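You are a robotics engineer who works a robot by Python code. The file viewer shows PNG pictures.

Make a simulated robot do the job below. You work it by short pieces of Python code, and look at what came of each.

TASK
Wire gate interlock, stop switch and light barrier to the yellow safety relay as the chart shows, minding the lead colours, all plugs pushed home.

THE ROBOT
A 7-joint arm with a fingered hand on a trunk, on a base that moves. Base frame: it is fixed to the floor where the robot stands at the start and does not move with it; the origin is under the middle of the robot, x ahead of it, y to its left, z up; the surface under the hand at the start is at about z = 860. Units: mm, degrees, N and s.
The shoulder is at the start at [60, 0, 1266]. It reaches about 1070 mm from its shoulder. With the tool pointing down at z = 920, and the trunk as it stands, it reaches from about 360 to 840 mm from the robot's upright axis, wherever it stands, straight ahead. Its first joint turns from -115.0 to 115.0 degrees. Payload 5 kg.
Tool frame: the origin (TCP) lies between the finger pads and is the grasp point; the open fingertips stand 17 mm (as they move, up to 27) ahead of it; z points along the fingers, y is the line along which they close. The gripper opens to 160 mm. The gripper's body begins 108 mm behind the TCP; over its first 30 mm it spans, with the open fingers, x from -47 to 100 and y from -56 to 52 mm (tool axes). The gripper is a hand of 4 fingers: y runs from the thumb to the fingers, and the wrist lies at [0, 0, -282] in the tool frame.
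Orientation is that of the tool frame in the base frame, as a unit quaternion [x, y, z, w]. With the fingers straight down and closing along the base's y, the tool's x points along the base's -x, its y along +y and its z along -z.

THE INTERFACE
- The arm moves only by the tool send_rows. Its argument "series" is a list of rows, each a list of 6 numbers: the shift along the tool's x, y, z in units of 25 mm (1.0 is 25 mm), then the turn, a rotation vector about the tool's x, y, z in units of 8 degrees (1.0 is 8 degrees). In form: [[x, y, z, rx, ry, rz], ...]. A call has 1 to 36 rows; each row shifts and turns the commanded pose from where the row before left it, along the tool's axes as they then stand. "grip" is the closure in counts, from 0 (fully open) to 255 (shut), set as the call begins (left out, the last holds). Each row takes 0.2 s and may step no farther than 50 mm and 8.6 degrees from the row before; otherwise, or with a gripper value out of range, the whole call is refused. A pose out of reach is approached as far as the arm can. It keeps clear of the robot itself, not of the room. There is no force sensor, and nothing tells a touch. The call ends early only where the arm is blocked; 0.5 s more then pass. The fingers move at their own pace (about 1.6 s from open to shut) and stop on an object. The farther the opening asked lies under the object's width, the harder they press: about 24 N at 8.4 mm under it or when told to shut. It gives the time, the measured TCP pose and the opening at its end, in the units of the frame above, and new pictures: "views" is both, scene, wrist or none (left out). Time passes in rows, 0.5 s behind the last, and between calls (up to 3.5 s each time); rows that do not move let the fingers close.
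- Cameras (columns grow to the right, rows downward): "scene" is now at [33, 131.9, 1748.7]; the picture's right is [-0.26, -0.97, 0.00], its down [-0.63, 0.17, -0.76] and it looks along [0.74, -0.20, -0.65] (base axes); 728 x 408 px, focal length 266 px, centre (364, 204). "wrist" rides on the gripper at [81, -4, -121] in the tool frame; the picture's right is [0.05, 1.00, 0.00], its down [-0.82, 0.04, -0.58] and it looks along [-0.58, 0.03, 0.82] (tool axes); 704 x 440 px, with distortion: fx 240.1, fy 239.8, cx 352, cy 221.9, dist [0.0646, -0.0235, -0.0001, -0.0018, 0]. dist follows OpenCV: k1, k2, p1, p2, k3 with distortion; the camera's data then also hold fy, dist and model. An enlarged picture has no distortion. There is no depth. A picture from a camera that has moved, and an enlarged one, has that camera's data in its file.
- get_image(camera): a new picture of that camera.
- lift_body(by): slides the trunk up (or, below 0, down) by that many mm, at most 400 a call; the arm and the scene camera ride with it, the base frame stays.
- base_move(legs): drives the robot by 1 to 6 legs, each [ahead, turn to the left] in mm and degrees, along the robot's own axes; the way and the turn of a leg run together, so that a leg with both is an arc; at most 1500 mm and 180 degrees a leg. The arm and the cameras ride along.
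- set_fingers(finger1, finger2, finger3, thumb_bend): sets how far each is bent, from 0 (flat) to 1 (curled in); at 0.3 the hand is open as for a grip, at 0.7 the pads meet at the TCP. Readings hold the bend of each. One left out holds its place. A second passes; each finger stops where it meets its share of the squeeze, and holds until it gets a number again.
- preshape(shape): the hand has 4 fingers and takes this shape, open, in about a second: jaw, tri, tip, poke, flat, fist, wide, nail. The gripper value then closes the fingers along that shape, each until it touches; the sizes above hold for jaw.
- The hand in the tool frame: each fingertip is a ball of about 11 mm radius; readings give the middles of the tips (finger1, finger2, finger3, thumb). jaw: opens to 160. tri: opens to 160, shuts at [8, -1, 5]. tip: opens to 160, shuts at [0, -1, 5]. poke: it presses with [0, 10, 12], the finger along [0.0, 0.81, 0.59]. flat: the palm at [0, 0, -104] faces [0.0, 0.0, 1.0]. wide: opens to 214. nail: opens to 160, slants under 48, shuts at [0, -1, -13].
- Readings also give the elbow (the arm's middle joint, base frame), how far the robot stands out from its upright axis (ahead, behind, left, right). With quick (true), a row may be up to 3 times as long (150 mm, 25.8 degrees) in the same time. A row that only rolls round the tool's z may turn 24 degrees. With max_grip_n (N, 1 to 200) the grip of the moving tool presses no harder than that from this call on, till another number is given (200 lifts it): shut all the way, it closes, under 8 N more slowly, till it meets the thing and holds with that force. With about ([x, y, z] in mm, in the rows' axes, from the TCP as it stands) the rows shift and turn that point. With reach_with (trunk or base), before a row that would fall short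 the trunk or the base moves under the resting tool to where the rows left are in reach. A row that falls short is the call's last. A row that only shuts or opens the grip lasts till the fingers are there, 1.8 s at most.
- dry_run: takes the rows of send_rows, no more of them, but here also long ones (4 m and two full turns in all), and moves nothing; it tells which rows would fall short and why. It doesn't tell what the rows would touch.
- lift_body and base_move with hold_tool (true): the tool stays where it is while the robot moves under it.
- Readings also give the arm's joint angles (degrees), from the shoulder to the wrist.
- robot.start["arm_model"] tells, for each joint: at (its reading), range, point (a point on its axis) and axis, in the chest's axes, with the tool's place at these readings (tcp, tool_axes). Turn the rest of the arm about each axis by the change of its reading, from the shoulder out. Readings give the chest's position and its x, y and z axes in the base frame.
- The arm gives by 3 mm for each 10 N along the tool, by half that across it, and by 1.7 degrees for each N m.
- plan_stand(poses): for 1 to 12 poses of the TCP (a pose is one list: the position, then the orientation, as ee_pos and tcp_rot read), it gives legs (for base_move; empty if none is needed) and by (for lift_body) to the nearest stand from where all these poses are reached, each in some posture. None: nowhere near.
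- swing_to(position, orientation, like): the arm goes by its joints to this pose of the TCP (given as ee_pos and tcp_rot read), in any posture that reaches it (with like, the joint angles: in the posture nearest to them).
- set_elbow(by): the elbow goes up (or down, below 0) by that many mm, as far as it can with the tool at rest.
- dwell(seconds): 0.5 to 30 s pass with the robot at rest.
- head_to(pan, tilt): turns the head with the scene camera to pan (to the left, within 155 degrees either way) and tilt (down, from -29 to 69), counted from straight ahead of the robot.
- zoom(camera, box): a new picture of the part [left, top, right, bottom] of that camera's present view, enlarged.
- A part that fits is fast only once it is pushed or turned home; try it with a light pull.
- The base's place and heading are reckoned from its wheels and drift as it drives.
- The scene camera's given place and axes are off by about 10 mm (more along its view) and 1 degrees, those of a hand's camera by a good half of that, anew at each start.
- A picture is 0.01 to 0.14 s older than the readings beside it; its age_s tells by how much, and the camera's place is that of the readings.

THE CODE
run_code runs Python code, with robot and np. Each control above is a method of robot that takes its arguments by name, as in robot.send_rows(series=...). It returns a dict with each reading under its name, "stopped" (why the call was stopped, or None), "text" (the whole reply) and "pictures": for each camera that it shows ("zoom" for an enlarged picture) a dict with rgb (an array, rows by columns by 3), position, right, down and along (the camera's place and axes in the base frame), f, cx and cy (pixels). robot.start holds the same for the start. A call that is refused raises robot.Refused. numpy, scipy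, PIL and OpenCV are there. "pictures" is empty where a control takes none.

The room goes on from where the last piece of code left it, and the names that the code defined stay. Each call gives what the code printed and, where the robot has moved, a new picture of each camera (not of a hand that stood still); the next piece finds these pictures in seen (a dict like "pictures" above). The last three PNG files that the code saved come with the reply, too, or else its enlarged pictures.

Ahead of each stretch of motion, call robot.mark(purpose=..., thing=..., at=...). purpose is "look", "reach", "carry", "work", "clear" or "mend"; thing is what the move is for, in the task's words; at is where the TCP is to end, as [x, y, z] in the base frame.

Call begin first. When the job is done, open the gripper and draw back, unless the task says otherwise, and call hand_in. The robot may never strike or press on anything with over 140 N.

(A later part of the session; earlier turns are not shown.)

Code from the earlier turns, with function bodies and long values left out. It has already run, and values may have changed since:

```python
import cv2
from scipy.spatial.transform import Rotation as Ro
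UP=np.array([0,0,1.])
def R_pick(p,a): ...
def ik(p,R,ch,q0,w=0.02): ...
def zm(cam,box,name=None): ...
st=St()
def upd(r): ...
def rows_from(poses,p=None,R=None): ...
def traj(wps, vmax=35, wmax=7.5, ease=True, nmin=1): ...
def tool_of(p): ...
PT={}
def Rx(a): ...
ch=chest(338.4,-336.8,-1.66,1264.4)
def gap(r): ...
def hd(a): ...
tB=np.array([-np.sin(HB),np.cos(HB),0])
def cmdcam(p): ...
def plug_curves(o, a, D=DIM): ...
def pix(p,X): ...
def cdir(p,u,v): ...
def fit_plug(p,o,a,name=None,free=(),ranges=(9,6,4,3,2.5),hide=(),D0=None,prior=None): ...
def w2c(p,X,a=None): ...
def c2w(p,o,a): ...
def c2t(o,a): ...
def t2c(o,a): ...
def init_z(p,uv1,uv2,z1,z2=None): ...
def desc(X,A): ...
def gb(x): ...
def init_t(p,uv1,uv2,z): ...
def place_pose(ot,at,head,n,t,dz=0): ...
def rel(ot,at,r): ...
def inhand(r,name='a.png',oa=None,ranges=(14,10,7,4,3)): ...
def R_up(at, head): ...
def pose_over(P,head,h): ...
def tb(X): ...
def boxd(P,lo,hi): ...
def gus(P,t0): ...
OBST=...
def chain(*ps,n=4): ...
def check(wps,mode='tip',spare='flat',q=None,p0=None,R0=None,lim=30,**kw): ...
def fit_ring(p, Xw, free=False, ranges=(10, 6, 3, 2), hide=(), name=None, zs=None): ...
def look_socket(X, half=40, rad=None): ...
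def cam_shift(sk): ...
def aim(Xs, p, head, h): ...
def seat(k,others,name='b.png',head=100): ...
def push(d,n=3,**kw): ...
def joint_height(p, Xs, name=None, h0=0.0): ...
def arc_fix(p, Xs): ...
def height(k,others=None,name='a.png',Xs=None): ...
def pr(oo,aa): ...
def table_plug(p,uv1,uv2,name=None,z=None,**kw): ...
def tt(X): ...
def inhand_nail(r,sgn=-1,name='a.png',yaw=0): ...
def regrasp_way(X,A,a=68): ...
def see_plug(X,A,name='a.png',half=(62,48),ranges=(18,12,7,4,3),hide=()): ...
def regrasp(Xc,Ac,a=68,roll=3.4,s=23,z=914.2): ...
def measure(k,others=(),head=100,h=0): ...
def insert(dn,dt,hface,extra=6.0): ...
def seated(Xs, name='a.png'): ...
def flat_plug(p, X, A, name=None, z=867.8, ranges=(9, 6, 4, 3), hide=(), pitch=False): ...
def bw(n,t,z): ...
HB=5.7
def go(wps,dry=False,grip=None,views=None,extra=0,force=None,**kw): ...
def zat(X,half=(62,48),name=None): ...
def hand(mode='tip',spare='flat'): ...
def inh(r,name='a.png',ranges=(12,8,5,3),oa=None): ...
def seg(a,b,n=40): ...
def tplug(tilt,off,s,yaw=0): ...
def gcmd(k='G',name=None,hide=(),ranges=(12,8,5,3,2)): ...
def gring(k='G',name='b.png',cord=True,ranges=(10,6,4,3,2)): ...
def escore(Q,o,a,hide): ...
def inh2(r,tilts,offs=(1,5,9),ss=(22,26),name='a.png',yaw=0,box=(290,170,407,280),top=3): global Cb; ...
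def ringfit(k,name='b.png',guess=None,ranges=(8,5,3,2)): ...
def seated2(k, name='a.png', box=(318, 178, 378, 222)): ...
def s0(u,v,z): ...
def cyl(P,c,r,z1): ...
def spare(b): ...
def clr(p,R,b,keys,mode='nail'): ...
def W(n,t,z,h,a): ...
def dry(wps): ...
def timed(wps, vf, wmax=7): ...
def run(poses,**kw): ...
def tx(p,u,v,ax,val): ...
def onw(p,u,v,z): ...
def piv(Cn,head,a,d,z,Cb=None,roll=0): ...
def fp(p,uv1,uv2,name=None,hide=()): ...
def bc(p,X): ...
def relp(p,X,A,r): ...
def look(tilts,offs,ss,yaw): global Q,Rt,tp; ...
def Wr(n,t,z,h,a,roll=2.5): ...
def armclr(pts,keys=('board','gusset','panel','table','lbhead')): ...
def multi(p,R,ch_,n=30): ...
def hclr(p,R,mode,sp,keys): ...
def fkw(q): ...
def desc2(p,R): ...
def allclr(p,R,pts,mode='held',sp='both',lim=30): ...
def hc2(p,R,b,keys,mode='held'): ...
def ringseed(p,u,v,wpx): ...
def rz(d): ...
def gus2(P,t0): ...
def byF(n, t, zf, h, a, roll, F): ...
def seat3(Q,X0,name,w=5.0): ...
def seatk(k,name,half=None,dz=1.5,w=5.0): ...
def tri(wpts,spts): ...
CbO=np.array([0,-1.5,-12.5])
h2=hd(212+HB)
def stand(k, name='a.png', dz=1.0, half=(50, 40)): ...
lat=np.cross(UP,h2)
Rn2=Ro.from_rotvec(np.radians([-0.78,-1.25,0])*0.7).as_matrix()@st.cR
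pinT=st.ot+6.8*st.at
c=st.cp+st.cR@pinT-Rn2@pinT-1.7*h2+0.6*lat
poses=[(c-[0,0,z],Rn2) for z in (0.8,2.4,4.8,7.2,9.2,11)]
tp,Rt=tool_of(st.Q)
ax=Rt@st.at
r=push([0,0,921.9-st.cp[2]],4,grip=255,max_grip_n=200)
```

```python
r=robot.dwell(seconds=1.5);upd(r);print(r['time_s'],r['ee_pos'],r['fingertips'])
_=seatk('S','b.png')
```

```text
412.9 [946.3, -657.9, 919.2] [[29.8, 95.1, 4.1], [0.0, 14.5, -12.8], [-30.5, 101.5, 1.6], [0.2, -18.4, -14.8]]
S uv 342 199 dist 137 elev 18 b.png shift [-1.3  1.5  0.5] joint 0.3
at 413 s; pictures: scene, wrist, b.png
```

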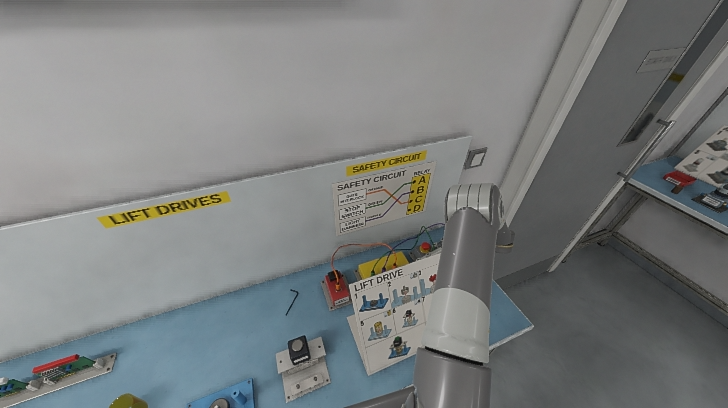

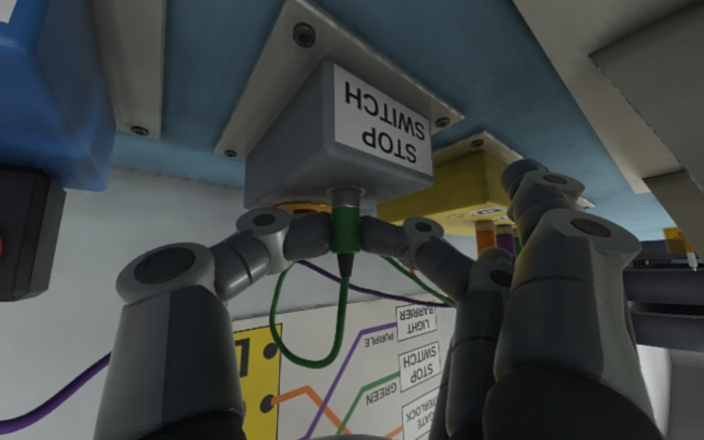

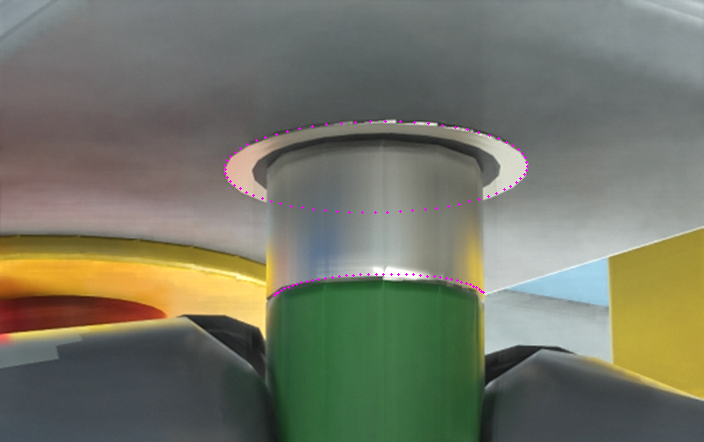

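```python
r=push([0,0,-3.0],1,grip=255,max_grip_n=200)
_=seatk('S','b.png')
```

```text
t 413.8 None pos [ 945.9 -657.7  918.6] err [ 2.4  0.3 -0.3] tips [0.0, 14.5, -12.8] [0.2, -18.4, -14.8] 33.0 [0.26, 0.74, 0.19, 0.58]
S uv 342 201 dist 137 elev 18 b.png shift [-1.4  1.5  0.4] joint 0.2
at 414 s; pictures: scene, wrist, b.png
```

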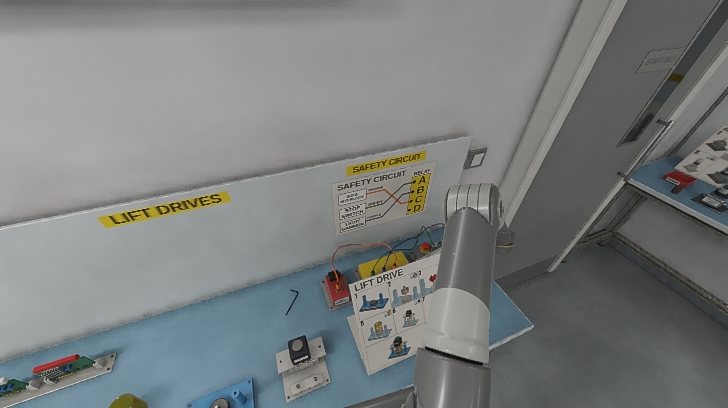

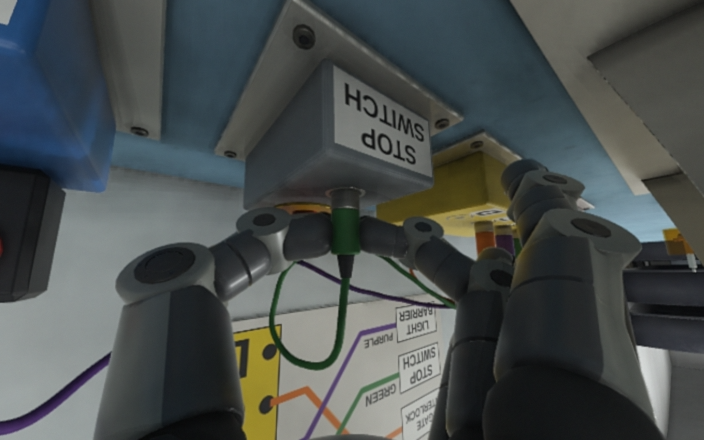

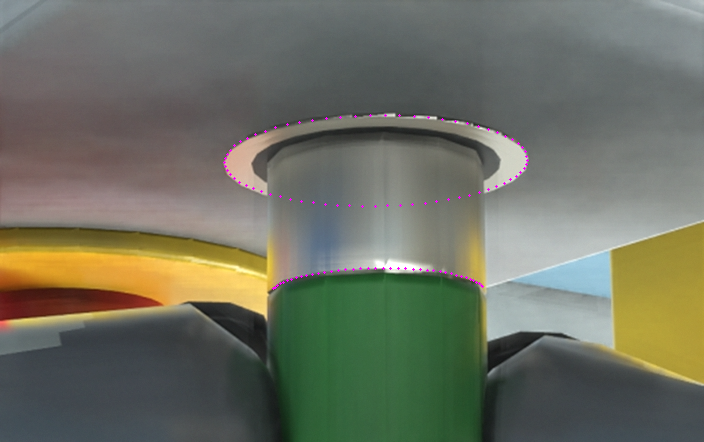

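```python
r=push([0,0,905.5-st.cp[2]],5,grip=255,max_grip_n=200)
inh2(r,(44,),offs=(-2,),ss=(21,22.5),yaw=-3,top=1)
tp,Rt=tool_of(st.Q);ax=Rt@st.at;print('lean along',np.degrees(ax@h2).round(1),'lateral',np.degrees(ax@lat).round(1),'cmd z',st.cp[2])
_=seatk('S','b.png')
```

```text
t 415.1 None pos [ 946.9 -656.5  914.9] err [3.4 1.5 9.4] tips [0.2, 13.3, -14.7] [0.2, -17.7, -17.6] 31.1 [0.26, 0.74, 0.19, 0.89]
22.9 pinch s -22.0 off [-1.5 -1.5  1.4] tilt 45.4 yaw -2.8
face [17.34 -1.71 -2.16] pinch s -22.0 off [-1.5 -1.5  1.4] tilt 45.5 yaw -2.8 rms 0.46
lean along 1.1 lateral 0.1 cmd z 905.5
S uv 343 209 dist 133 elev 16 b.png shift [-1.5  1.2 -1.2] joint -0.3
at 415 s; pictures: scene, wrist, a.png, b.png
```

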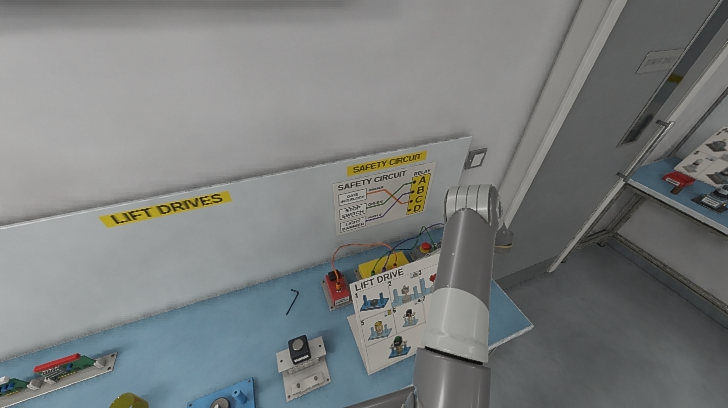

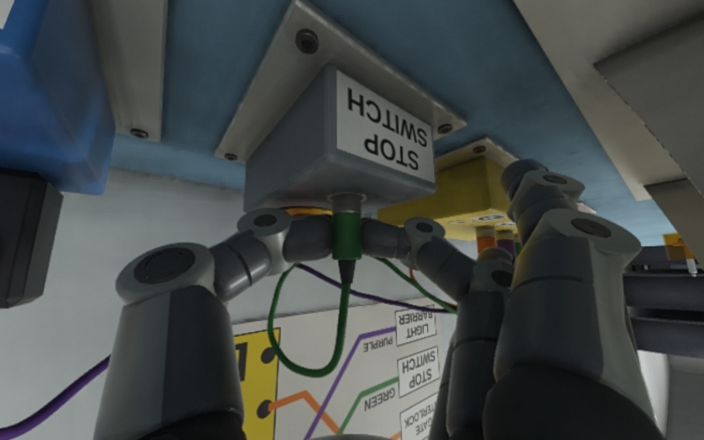

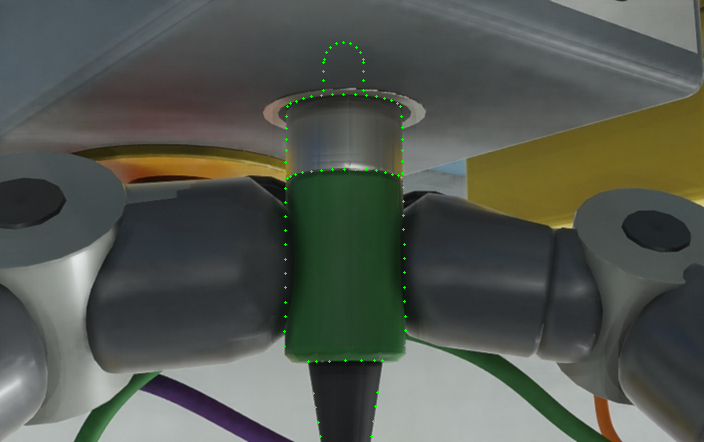

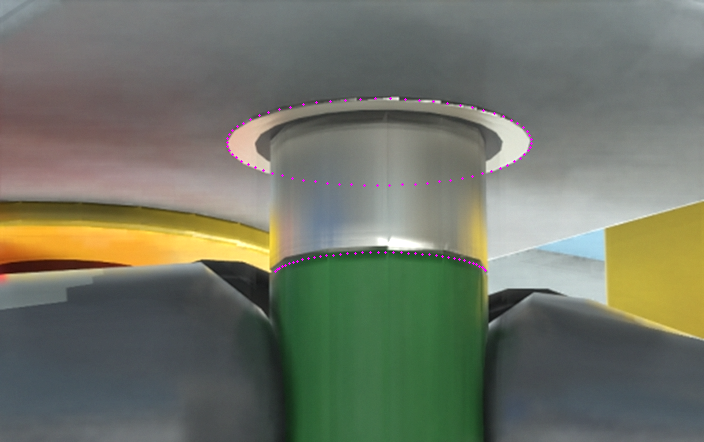

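```python
c=st.cp.copy();d=921.2-c[2]
poses=[(c+[0,0,d*k],st.cR) for k in (0.3,0.6,0.85,1,1)]
r=run(poses,grip=255,max_grip_n=200);print(r['fingertips'])
_=seatk('S','a.png')
r=robot.dwell(seconds=1.5);upd(r);print(r['time_s'],r['ee_pos'],r['fingertips'])
_=seatk('S','b.png')
```

```text
5 rows t 416.1 pos [ 945.3 -657.3  917. ] err [ 1.8  0.7 -4.2] q [ 29.6  63.6 -25.   85.2 -78.  -82.9 -24.7] gap 32.8
[[29.8, 95.1, 4.1], [-0.1, 14.2, -13.2], [-30.5, 101.5, 1.6], [-0.6, -18.5, -15.0]]
S uv 343 203 dist 136 elev 18 a.png shift [-0.7  0.5 -0.7] joint -0.25
417.6 [945.2, -657.2, 917.1] [[29.8, 95.1, 4.1], [-0.1, 14.2, -13.2], [-30.5, 101.5, 1.6], [-0.6, -18.5, -15.0]]
S uv 343 202 dist 136 elev 18 b.png shift [-0.3  0.2 -0.5] joint -0.2
at 418 s; pictures: scene, wrist, a.png, b.png
```

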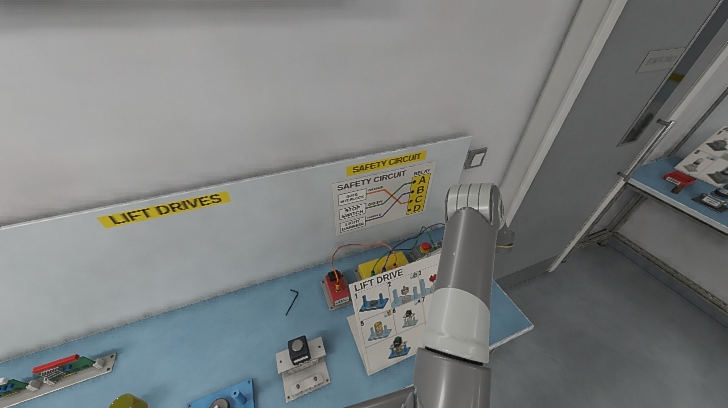

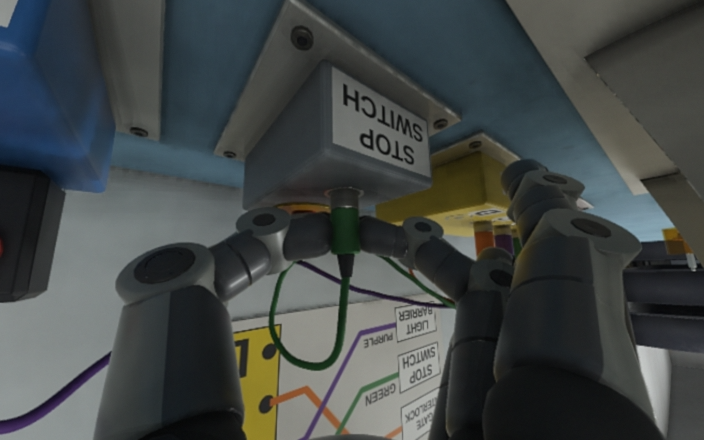

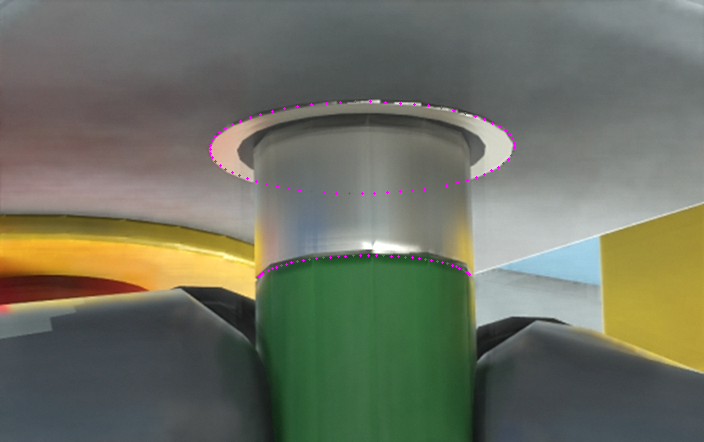

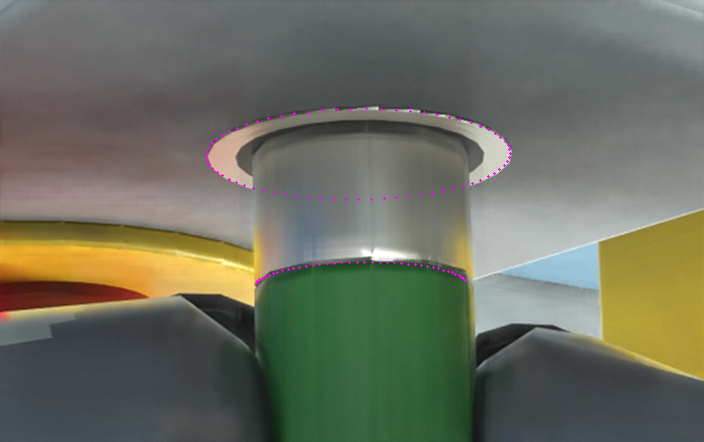

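```python
c=st.cp.copy();R_=st.cR.copy();hL=hd(207+HB);RL=R_pick(hL,-45)
gL=PT['L']+[-2.2,1.8,3.2]+[0,0,24.5]-RL@CbO+1.5*hL
outS=[(c+[0,0,-2.5],R_),(c+[0,0,2],R_),(c+[0,0,14],rz(0.5)@R_),(c+[0,0,35],rz(1.5)@R_),(c+[0,0,62]-2*h2,rz(2.5)@R_)]
wps=[(c+[0,0,92]-6*h2,rz(3.5)@R_),(c+[0,0,112]-6*h2-28*tB,rz(3)@R_),(bw(4,-480,1033),rz(1)@R_pick(hd(209+HB),-45)@Rx(-2)),(gL+[0,0,92]+4*tB,RL),(gL+[0,0,50],RL)]
sp_,sR_=st.cp,st.cR;st.cp,st.cR=outS[-1];rest=traj(wps,vmax=30,wmax=6,ease=False);st.cp,st.cR=sp_,sR_
poses=outS+rest+[(gL+[0,0,38],RL)]
q=st.q.copy();m={}
for i,(p_,Rq) in enumerate(poses+[(gL+[0,0,20],RL),(gL,RL)]):
    q,e,pts=ik(p_,Rq,ch,q,w=0.05)
    for k,v in allclr(p_,Rq,pts,'nail','flat',25).items(): m[k]=min(m.get(k,(99,0)),(v,i))
print(m,len(poses),gb(gL))
```

```text
{'board': (8, 0), 'gusset': (9, 0), 'stop': (11, 0), 'estop': (8, 0), 'splug': (3, 0), 'lbhead': (17, 14), 'lb': (15, 15)} 14 [   4.  -514.1  921.9]
at 418 s; pictures: none, as the robot has not moved
```

```python
robot.mark(purpose='clear',thing='green lead plug',at=[float(x) for x in c+[0,0,92]])
r=run(poses[:5],grip=216)
_=seatk('S','a.png')
robot.mark(purpose='reach',thing='purple lead plug at the light barrier',at=[float(x) for x in gL])
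r=run(poses[5:])
_=seatk('L','b.png');_=seatk('S','c.png')
```

```text
5 rows t 419.8 pos [ 949.6 -656.1  981.3] err [ 4.6  0.7 -1.9] q [ 29.1  57.8 -25.7  85.1 -81.8 -87.  -19. ] gap 46.3
S uv 346 94 dist 163 elev 40 a.png shift [-0.5  0.7  0.7] joint -0.4
9 rows t 422.1 pos [ 955.7 -790.   958.9] err [ 2.  -0.2 -1. ] q [ 39.5  67.3 -25.2  68.  -78.8 -86.  -12.3] gap 46.3
L uv 344 137 dist 157 elev 31 b.png shift [-1.   1.4 -0. ] joint 0.05
S uv 480 179 dist 239 elev 20 c.png shift [-0.7  0.8 -0.4] joint -0.15
at 422 s; pictures: scene, wrist, a.png, b.png, c.png
```

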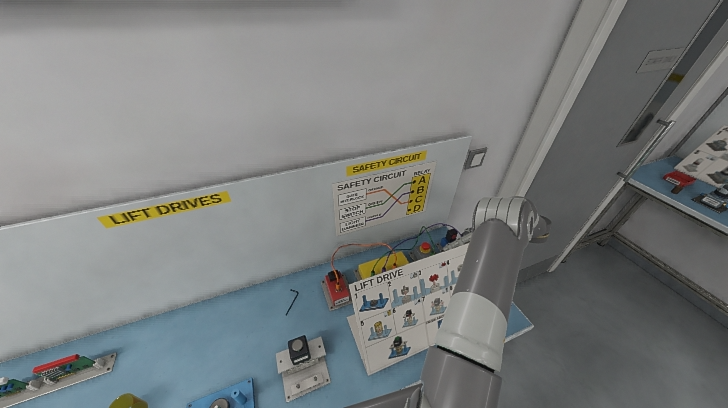

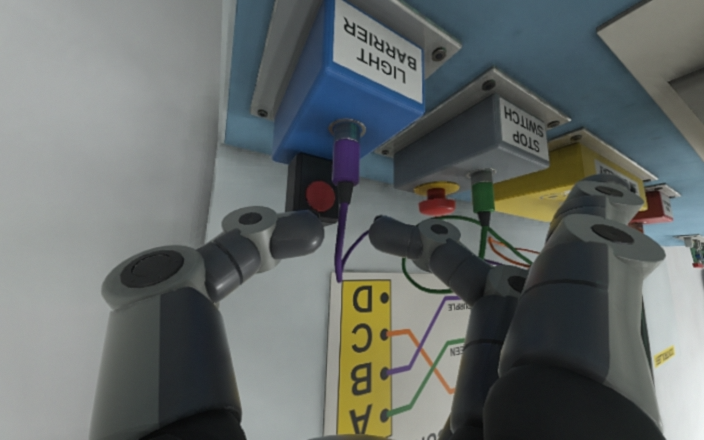

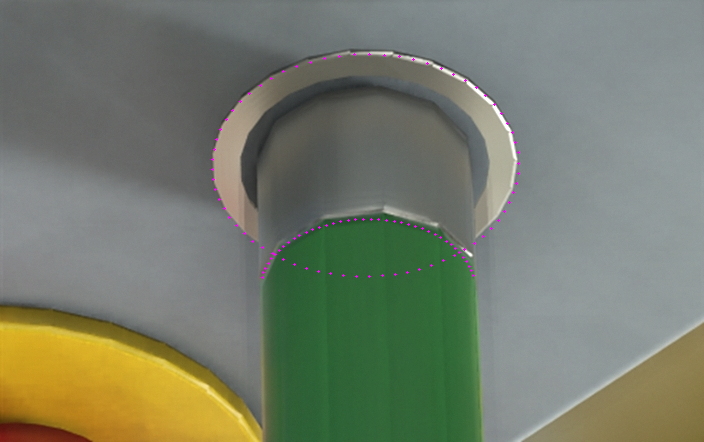

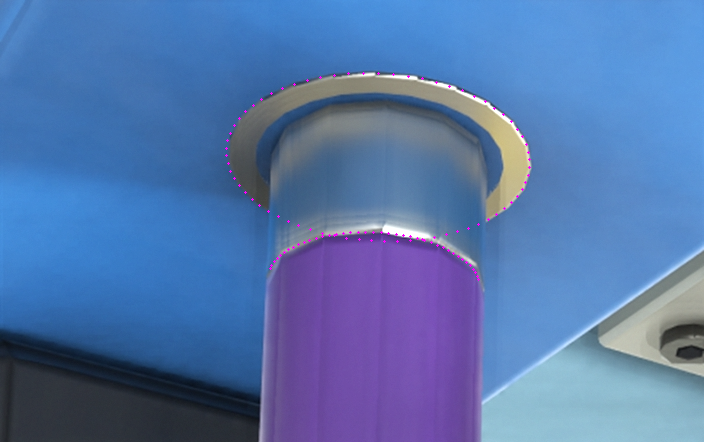

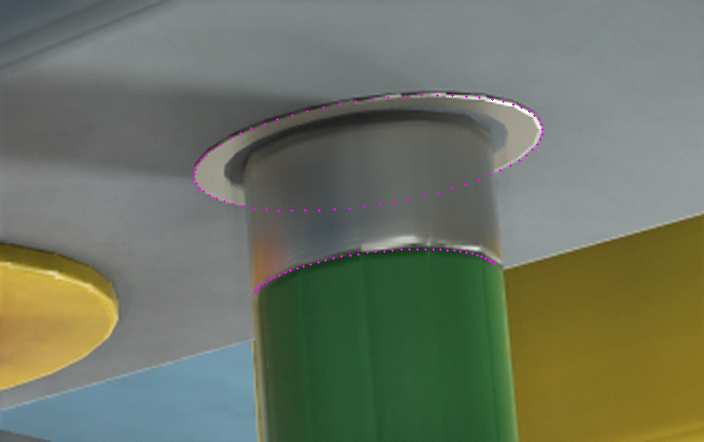

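```python
X,A,p=stand('L',dz=0.3)
tgt=bc(p,X+[0,0,25.0]+0.8*hL);gL2=tgt-RL@np.array([0,-1.6,-12.8]);print(gb(gL2),gb(gL))
check([(gL2,RL)],'nail','flat',vmax=10,lim=20)
r=go([(gL2,RL)],vmax=14)
inh2(r,(43,47),offs=(0,3),ss=(23,26),yaw=0,top=2)
```

```text
L face-PT [-2.6  0.6  1.1] lean [-6.8 -3.4] rms 0.56
[   3.6 -515.7  920.9] [   4.  -514.1  921.9]
6 rows; ik err 0.0 q end [ 40.  71. -25.  66. -78. -84. -15.] min|q6| 84.0 {'lb': (14, 5, [0.0, 23.0, -12.0]), 'lbhead': (17, 2, [0.0, -34.0, -16.0])}
t 423.4 pos [ 955.5 -791.4  918.1] err [ 2.  -0.  -2.8] rot err [0.58 0.17 0.13] q [ 40.3  71.9 -24.6  65.3 -77.8 -84.5 -14.5] 
 bend [0.02, 0.7, 0.01, 0.54] tips [[30.3, 121.8, -13.5], [-0.2, 22.0, -12.8], [-30.0, 123.8, -13.9], [0.2, -24.3, -13.4]] gap 46.3 elbow [671.5, -603.6, 1351.5]
23.2 pinch s -22.7 off [ 1.6  0.  -1.7] tilt 47.0 yaw -0.8
23.2 pinch s -22.7 off [ 1.6  0.  -1.7] tilt 46.9 yaw -0.8
face [14.98 -1.52  4.06] pinch s -22.7 off [ 1.6  0.  -1.7] tilt 47.0 yaw -0.8 rms 0.4
at 423 s; pictures: scene, wrist, a.png
```

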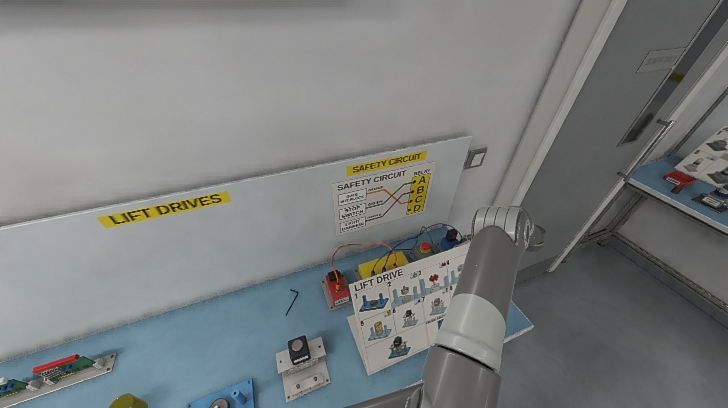

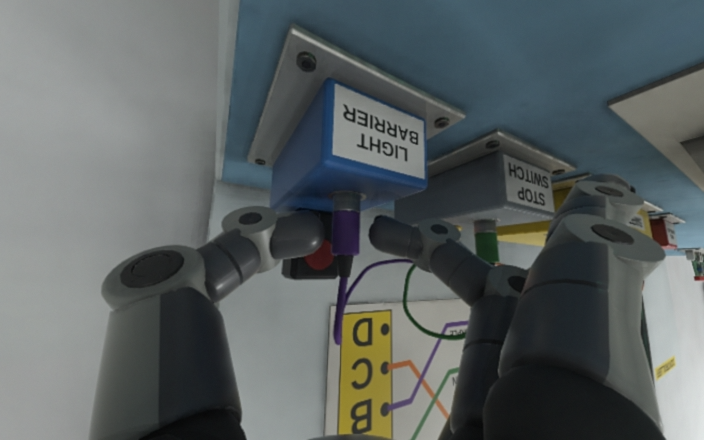

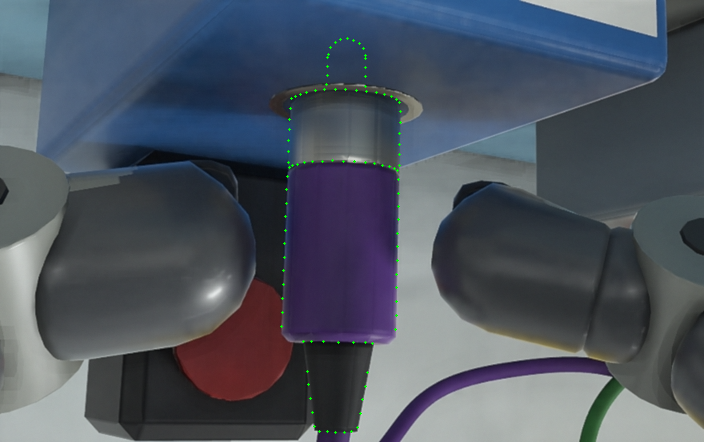

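```python
_=seatk('L','a.png')
r=robot.send_rows(series=[[0.]*6],grip=255,max_grip_n=200);upd(r);print(gap(r),r['fingertips'],r['ee_pos'])
robot.mark(purpose='work',thing='purple lead plug at the light barrier',at=[float(x) for x in st.cp])
_=seatk('L','a.png')
c=st.cp.copy()
r=run([(c+[0,0,z],st.cR) for z in (1.5,3,3,3,3,3,3)],grip=255,max_grip_n=200);print(r['fingertips'])
_=seatk('L','b.png')
```

```text
L uv 346 206 dist 139 elev 16 a.png shift [-0.5  0.5 -0.8] joint -0.3
33.3 [[29.6, 109.0, -2.9], [1.0, 15.1, -12.0], [-30.2, 110.3, -2.4], [0.3, -18.1, -14.9]] [955.5, -791.2, 918.2]
L uv 345 206 dist 139 elev 17 a.png shift [-0.6  0.6 -0.8] joint -0.3
7 rows t 426.5 pos [ 954.5 -791.1  919.6] err [ 1.   0.3 -4.3] q [ 39.5  72.3 -26.   65.4 -76.1 -85.4 -14.5] gap 31.6
[[30.6, 94.5, 3.7], [-0.6, 14.0, -11.7], [-29.3, 97.6, 4.4], [0.2, -17.5, -13.8]]
L uv 343 203 dist 142 elev 17 b.png shift [-1.1  1.4 -0.3] joint 0.15
at 427 s; pictures: scene, wrist, a.png, b.png
```

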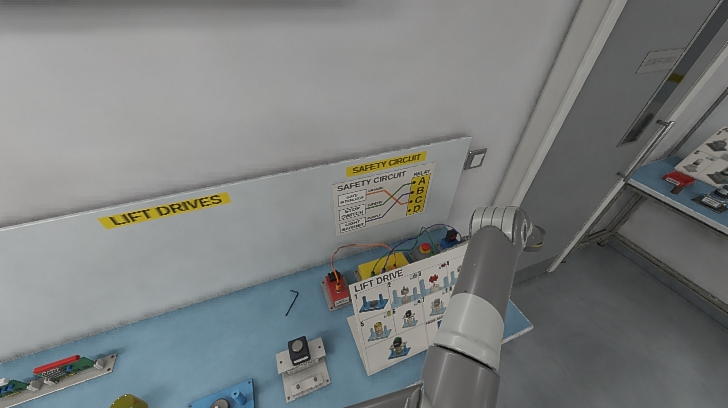

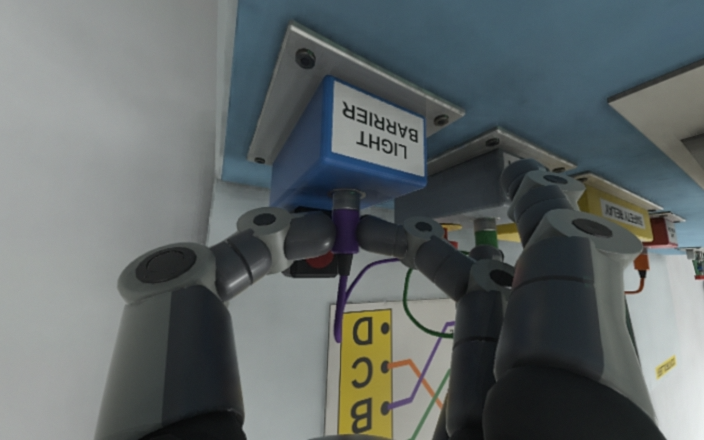

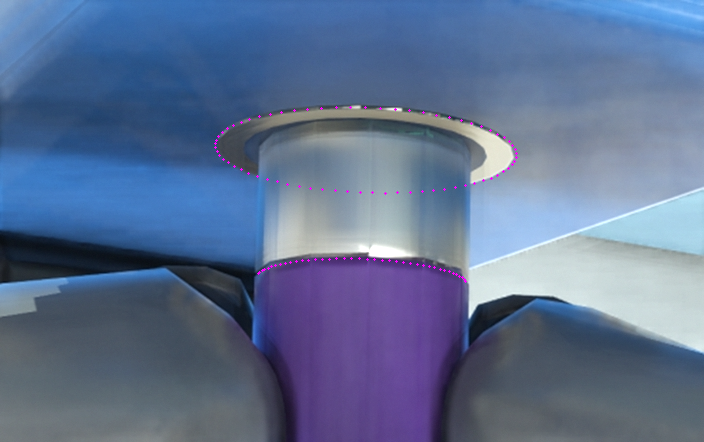

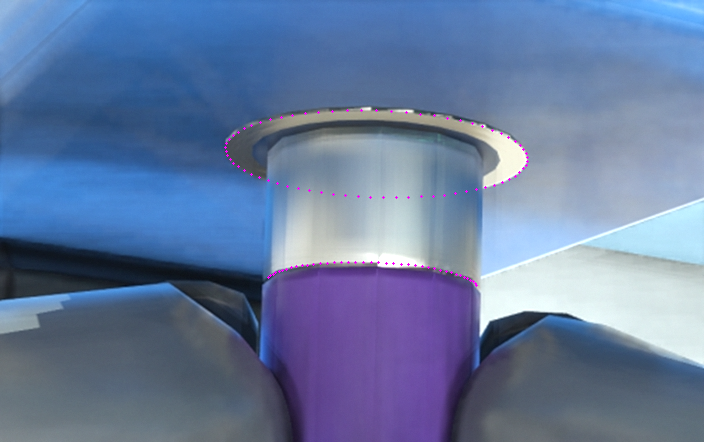

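```python
LOG=[]
def gauge(name=None,col='purple'):
    p=zm('wrist',[314,160,378,224],name);im=cv2.GaussianBlur(p['rgb'].astype(np.float32),(0,0),1.2);H_,W_=im.shape[:2];k=H_/64.
    band=im[:,int(W_*0.47):int(W_*0.53)].mean(1)
    if col=='purple': s=(band[:,0]+band[:,2])/2-band[:,1]+0.6*np.minimum(band[:,0]-band[:,1],0)*3
    else: s=band[:,1]-(band[:,0]+band[:,2])/2
    thr=0.5*s[-12:].mean();i=len(s)-1
    while s[i]>thr: i-=1
    vj=i+(thr-s[i])/(s[i+1]-s[i])
    y=band[:,0]-band[:,2];g=y[6:]-y[:-6];top=int(vj-9.0*1.75*k);j=int(np.argmax(g[:top]));vr=j+3+0.5*(g[j-1]-g[j+1])/(g[j-1]-2*g[j]+g[j+1])
    mm=1/(1.75*k);LOG.append((st.cp[2],vr*mm,vj*mm));print(f'cmd {st.cp[2]:.1f} hand {-vr*mm:.2f} plug-in-hand {vj*mm:.2f} plug {(vj-vr)*mm:.2f} cmd-hand {st.cp[2]+vr*mm:.2f}');return p
p=gauge('a.png');print(p['rgb'].shape)
robot.mark(purpose='mend',thing='purple lead plug at the light barrier',at=[float(x) for x in st.cp+[0,0,8]])
def step(dz,n=1,**kw):
    poses=[(st.cp+[0,0,dz*(i+1)/n],st.cR) for i in range(n)]
    r=robot.send_rows(series=rows_from(poses),grip=255,max_grip_n=200);upd(r);st.cp=poses[-1][0];return r
r=step(1.5);gauge('b.png')
r=step(1.5);gauge('c.png')
```

```text
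cmd 923.9 hand -16.34 plug-in-hand 27.88 plug 11.54 cmd-hand 940.20
(442, 704, 3)
cmd 925.4 hand -14.71 plug-in-hand 27.73 plug 13.02 cmd-hand 940.07
cmd 926.9 hand -13.07 plug-in-hand 27.70 plug 14.63 cmd-hand 939.93
at 428 s; pictures: scene, wrist, a.png, b.png, c.png
```

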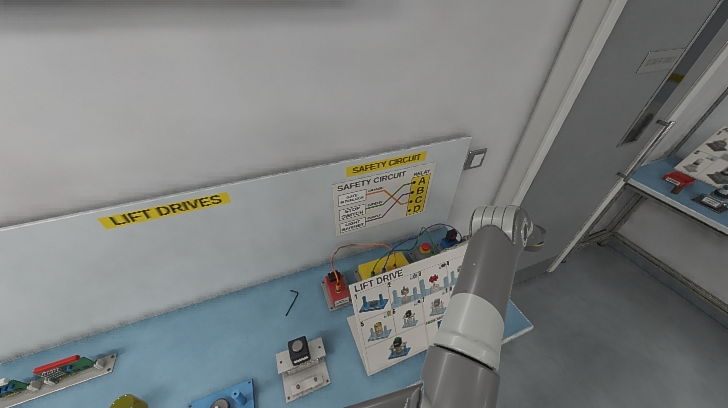

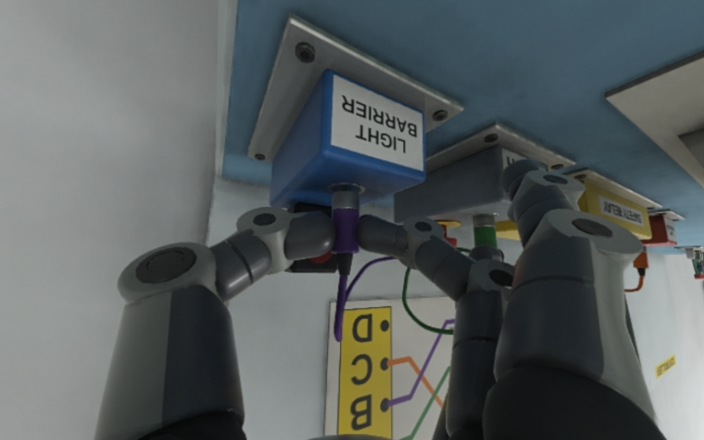

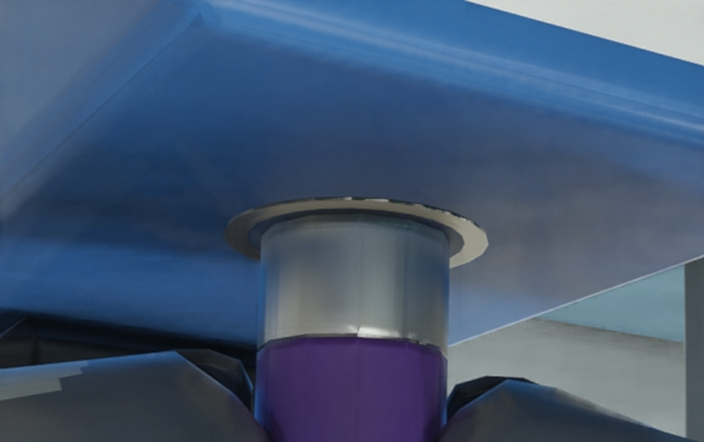

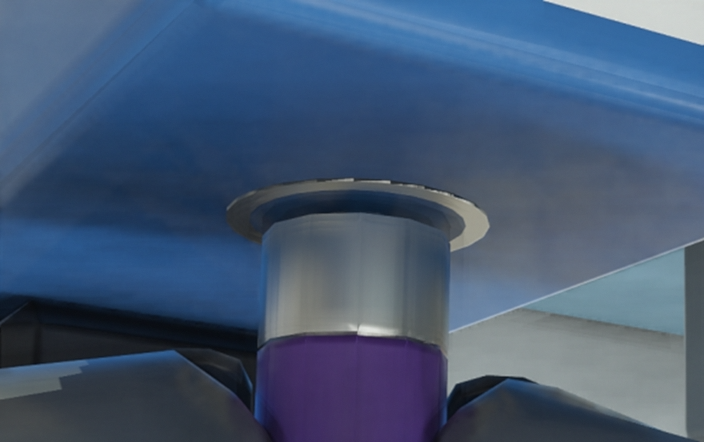

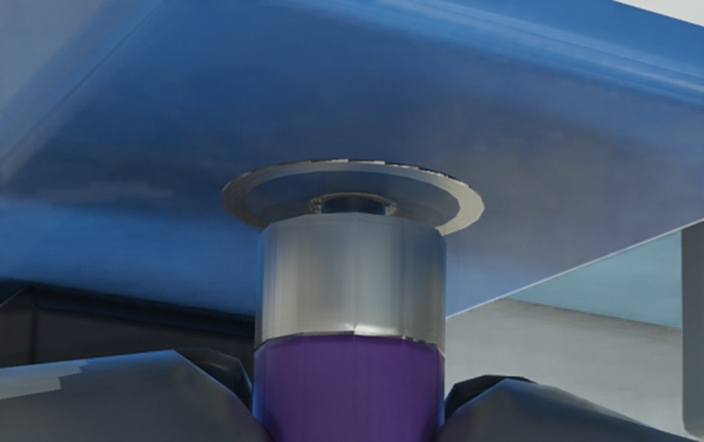

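```python
r=step(1.5);gauge()
r=step(1.5);gauge('a.png')
r=step(1.5);gauge('b.png')
r=step(1.5);gauge('c.png')
```

```text
cmd 928.4 hand -8.24 plug-in-hand 28.34 plug 20.10 cmd-hand 936.60
cmd 929.9 hand -7.85 plug-in-hand 28.23 plug 20.39 cmd-hand 937.71
cmd 931.4 hand -5.69 plug-in-hand 28.27 plug 22.58 cmd-hand 937.06
cmd 932.9 hand -4.09 plug-in-hand 28.28 plug 24.19 cmd-hand 936.95
at 430 s; pictures: scene, wrist, a.png, b.png, c.png
```

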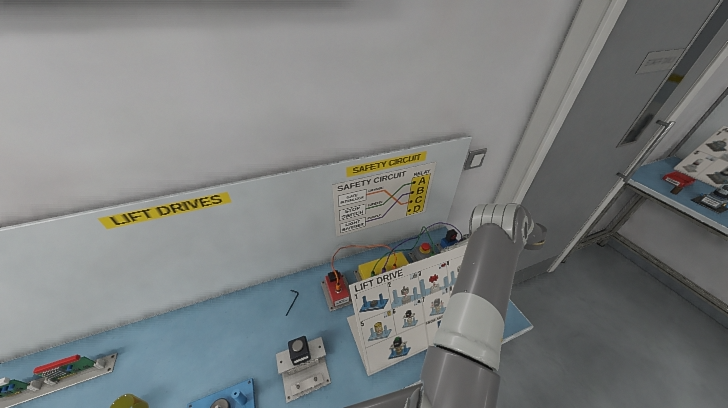

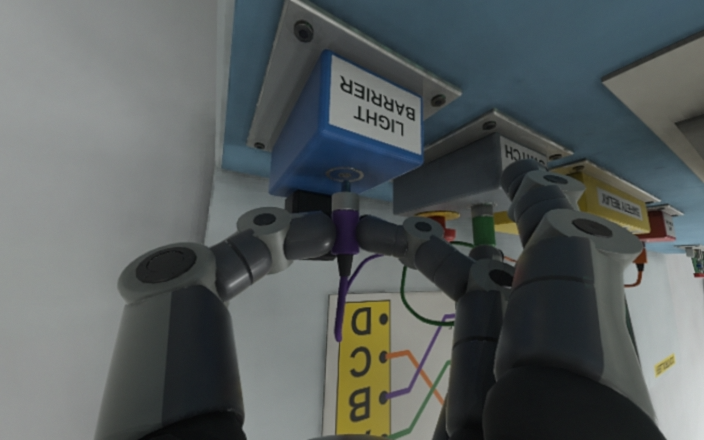

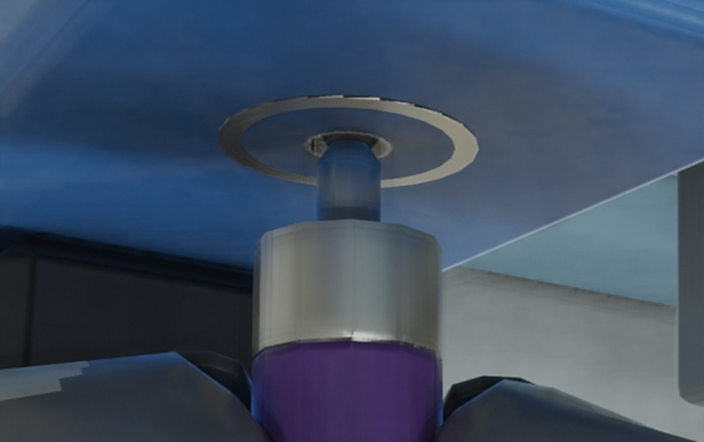

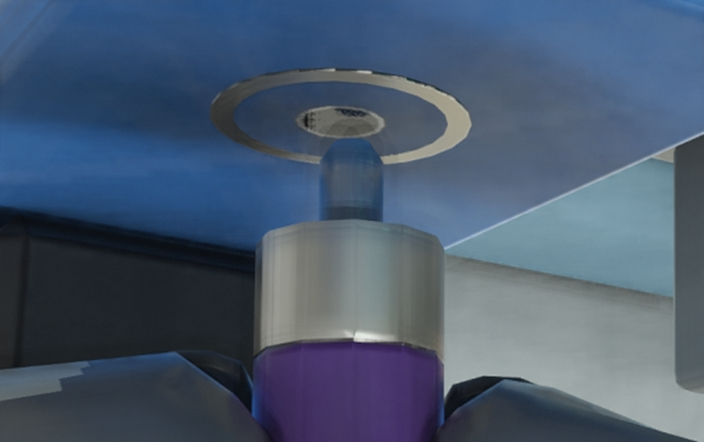

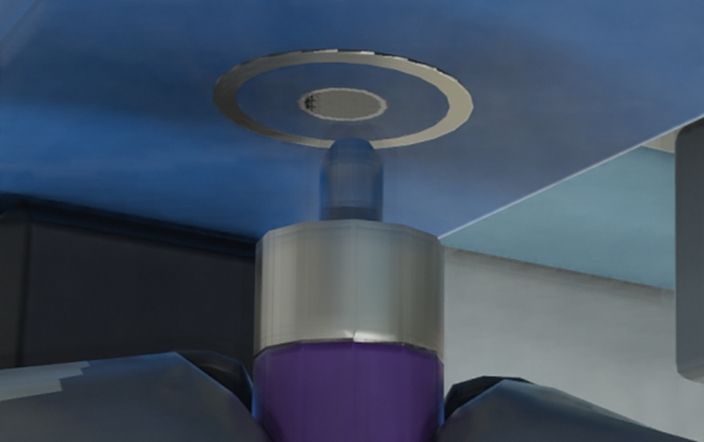

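```python
robot.mark(purpose='work',thing='purple lead plug into the light barrier',at=[float(x) for x in st.cp-[0,0,14]])
latL=np.cross(UP,hL);c=st.cp+0.4*latL-0.4*hL
r=run([(c-[0,0,z],st.cR) for z in (1.5,4,6.5,8.5,10.5)],grip=255,max_grip_n=200)
p=gauge('a.png')
inh2(r,(45,),offs=(3,),ss=(22.5,),yaw=-1,top=1,name='b.png')
tp,Rt=tool_of(st.Q);ax=Rt@st.at;print('lean along',np.degrees(ax@hL).round(1),'lateral',np.degrees(ax@latL).round(1))
```

```text
5 rows t 431.3 pos [ 954.2 -790.9  923.7] err [0.2 0.6 1.3] q [ 39.4  71.8 -26.1  65.9 -76.1 -85.4 -14.7] gap 31.6
cmd 922.4 hand -11.44 plug-in-hand 28.64 plug 17.19 cmd-hand 933.81
24.8 pinch s -22.6 off [ 1.6 -0.3 -1.6] tilt 44.7 yaw -1.9
face [14.   -2.16  4.97] pinch s -22.6 off [ 1.6 -0.3 -1.6] tilt 44.5 yaw -1.9 rms 0.45
lean along -0.5 lateral 1.6
at 431 s; pictures: scene, wrist, a.png, b.png
```

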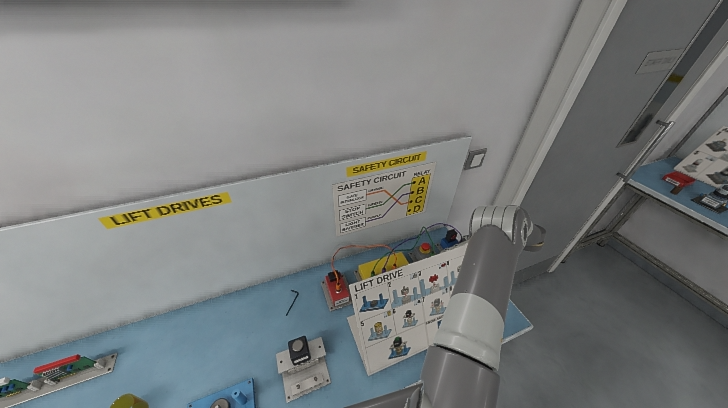

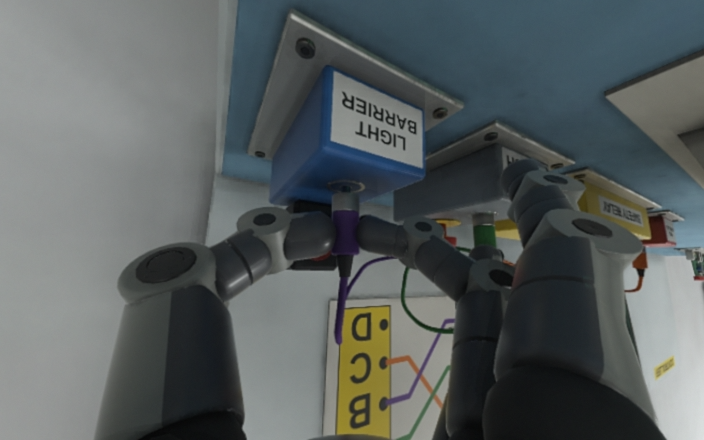

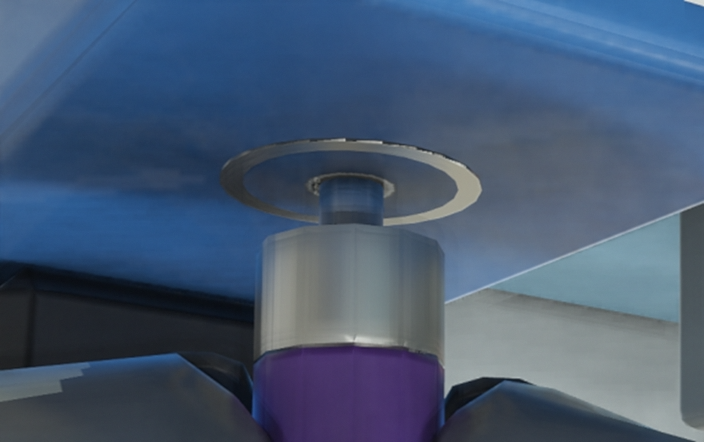

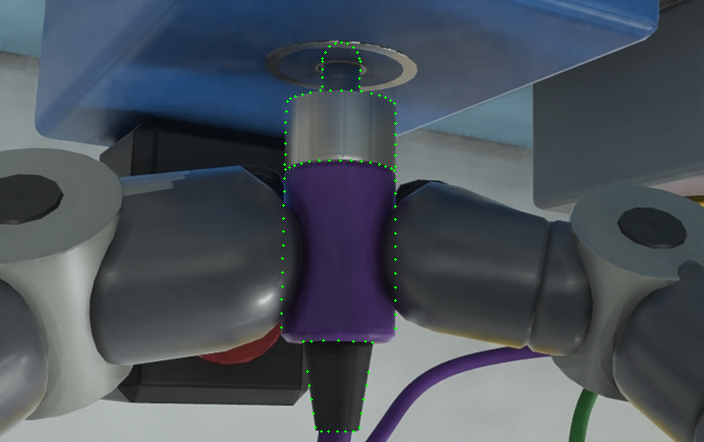

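```python
r=push(np.array([0,0,-11.5])+0.5*latL,5,grip=255,max_grip_n=200)
gauge();_=seatk('L','a.png')
r=step(921.2-st.cp[2],4)
gauge();_=seatk('L','b.png')
```

```text
t 432.4 None pos [ 955.5 -792.3  917.9] err [ 1.2 -0.4  7. ] tips [-0.4, 15.6, -13.2] [0.0, -17.4, -14.5] 33.0 [0.27, 0.73, 0.27, 0.58]
cmd 910.9 hand -18.32 plug-in-hand 29.56 plug 11.24 cmd-hand 929.18
L uv 344 208 dist 142 elev 16 a.png shift [-0.8  0.8 -1.2] joint -0.05
cmd 921.2 hand -17.45 plug-in-hand 28.56 plug 11.11 cmd-hand 938.65
L uv 344 206 dist 140 elev 16 b.png shift [-1.   1.1 -1. ] joint -0.4
at 433 s; pictures: scene, wrist, a.png, b.png
```

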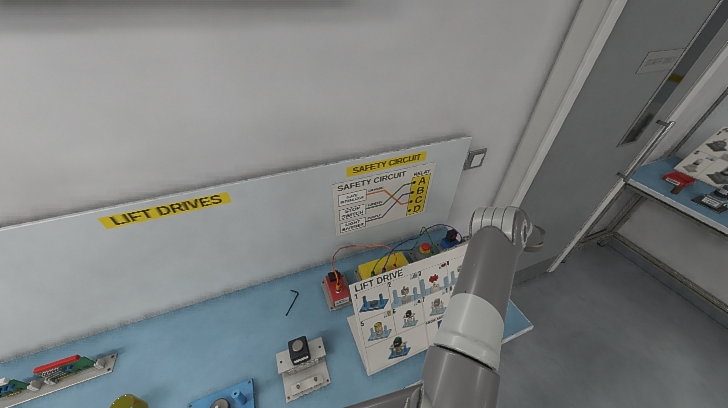

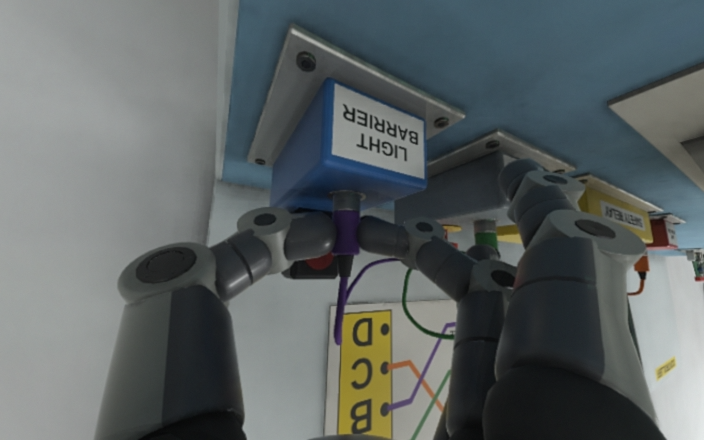

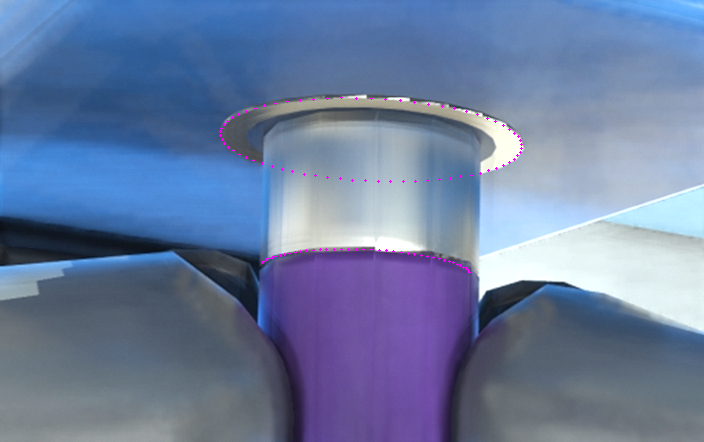

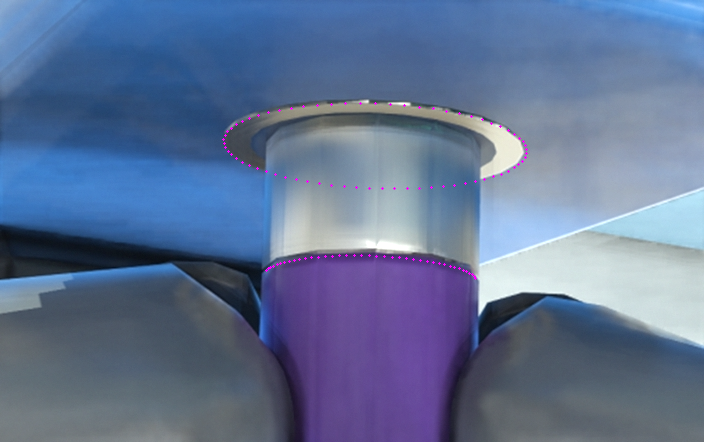

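```python
def capsd(P,pts,r):
    pts=np.array(pts,float);d=np.full(len(P),1e9)
    for a,b in zip(pts[:-1],pts[1:]):
        e=b-a;k=np.clip((P-a)@e/(e@e),0,1);d=np.minimum(d,np.linalg.norm(P-a-k[:,None]*e,axis=1))
    return d-r
OBST['plugB']=lambda P:cyl(P,(0,-178),8,949)
OBST['plugG']=lambda P:cyl(P,(0,0),8,949)
OBST['cordP']=lambda P:capsd(P,[(0,-178,949),(5,-180,970),(45,-190,982),(90,-260,960)],3)
OBST['cordO']=lambda P:capsd(P,[(0,0,949),(10,0,985),(60,-5,1000),(120,-60,985),(140,-150,940),(90,-215,960),(20,-222,990),(0,-222,949)],3)
keys=('board','gusset','panel','gate','gatehead','gatekey','relay','plugB','plugG','cordP','cordO')
for h in (105,115,125,135):
  for a in (-10,-22,-34):
    Rq=R_pick(hd(h+HB),a);g=PT['A']+[0,0,26]-Rq@CbO
    q,e,pts=ik(g,Rq,ch,[0,45,0,105,0,40,-70]);m=allclr(g,Rq,pts,'nail','both',20)
    print(h,a,q.round(),{k:v for k,v in m.items() if k in keys})
```

```text
105 -10 [-16.  44. -21. 111.   7.  27. -41.] {'panel': 20, 'relay': 10, 'cordO': -1}
105 -22 [-35.  49. -36. 115.  11.  21. -32.] {'relay': 7, 'cordO': -4}
105 -34 [-51.  60. -48. 116.  17.  18. -26.] {'relay': 5, 'plugG': 15, 'cordO': -6}
115 -10 [-13.  43. -18. 113.   5.  24. -48.] {'relay': 14, 'cordO': 3}
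115 -22 [-32.  47. -33. 118.  12.  14. -41.] {'relay': 14, 'cordO': 2}
115 -34 [-49.  56. -45. 120.  23.   7. -37.] {'board': 13, 'relay': 11, 'cordO': 1}
125 -10 [-10.  42. -15. 114.   2.  21. -56.] {'gate': 14, 'gatehead': 12, 'relay': 14, 'plugB': 16, 'cordO': 10}
125 -22 [-27.  44. -29. 120.  12.   7. -50.] {'gate': 10, 'gatehead': 10, 'relay': 14, 'gatekey': 18, 'plugB': 17, 'cordO': 10}
125 -34 [   6.   43.   14.  124. -117.   43.   51.] {'board': -7, 'gate': 8, 'gatehead': 8, 'relay': 14, 'gatekey': 15, 'plugB': 17, 'cordO': 10}
135 -10 [ -6.  41. -11. 115.  -0.  19. -63.] {'gate': 5, 'gatehead': -8, 'relay': 13, 'gatekey': 5, 'plugB': 12, 'cordO': 19}
135 -22 [-21.  42. -23. 122.  10.   2. -58.] {'gate': 3, 'gatehead': -7, 'relay': 14, 'gatekey': 5, 'plugB': 12}
135 -34 [-33.  46. -30. 128.  28. -15. -58.] {'board': -21, 'gusset': 19, 'gate': -2, 'gatehead': -5, 'relay': 14, 'gatekey': 5, 'plugB': 13, 'plugG': 20, 'cordO': 20}
at 433 s; pictures: none, as the robot has not moved
```

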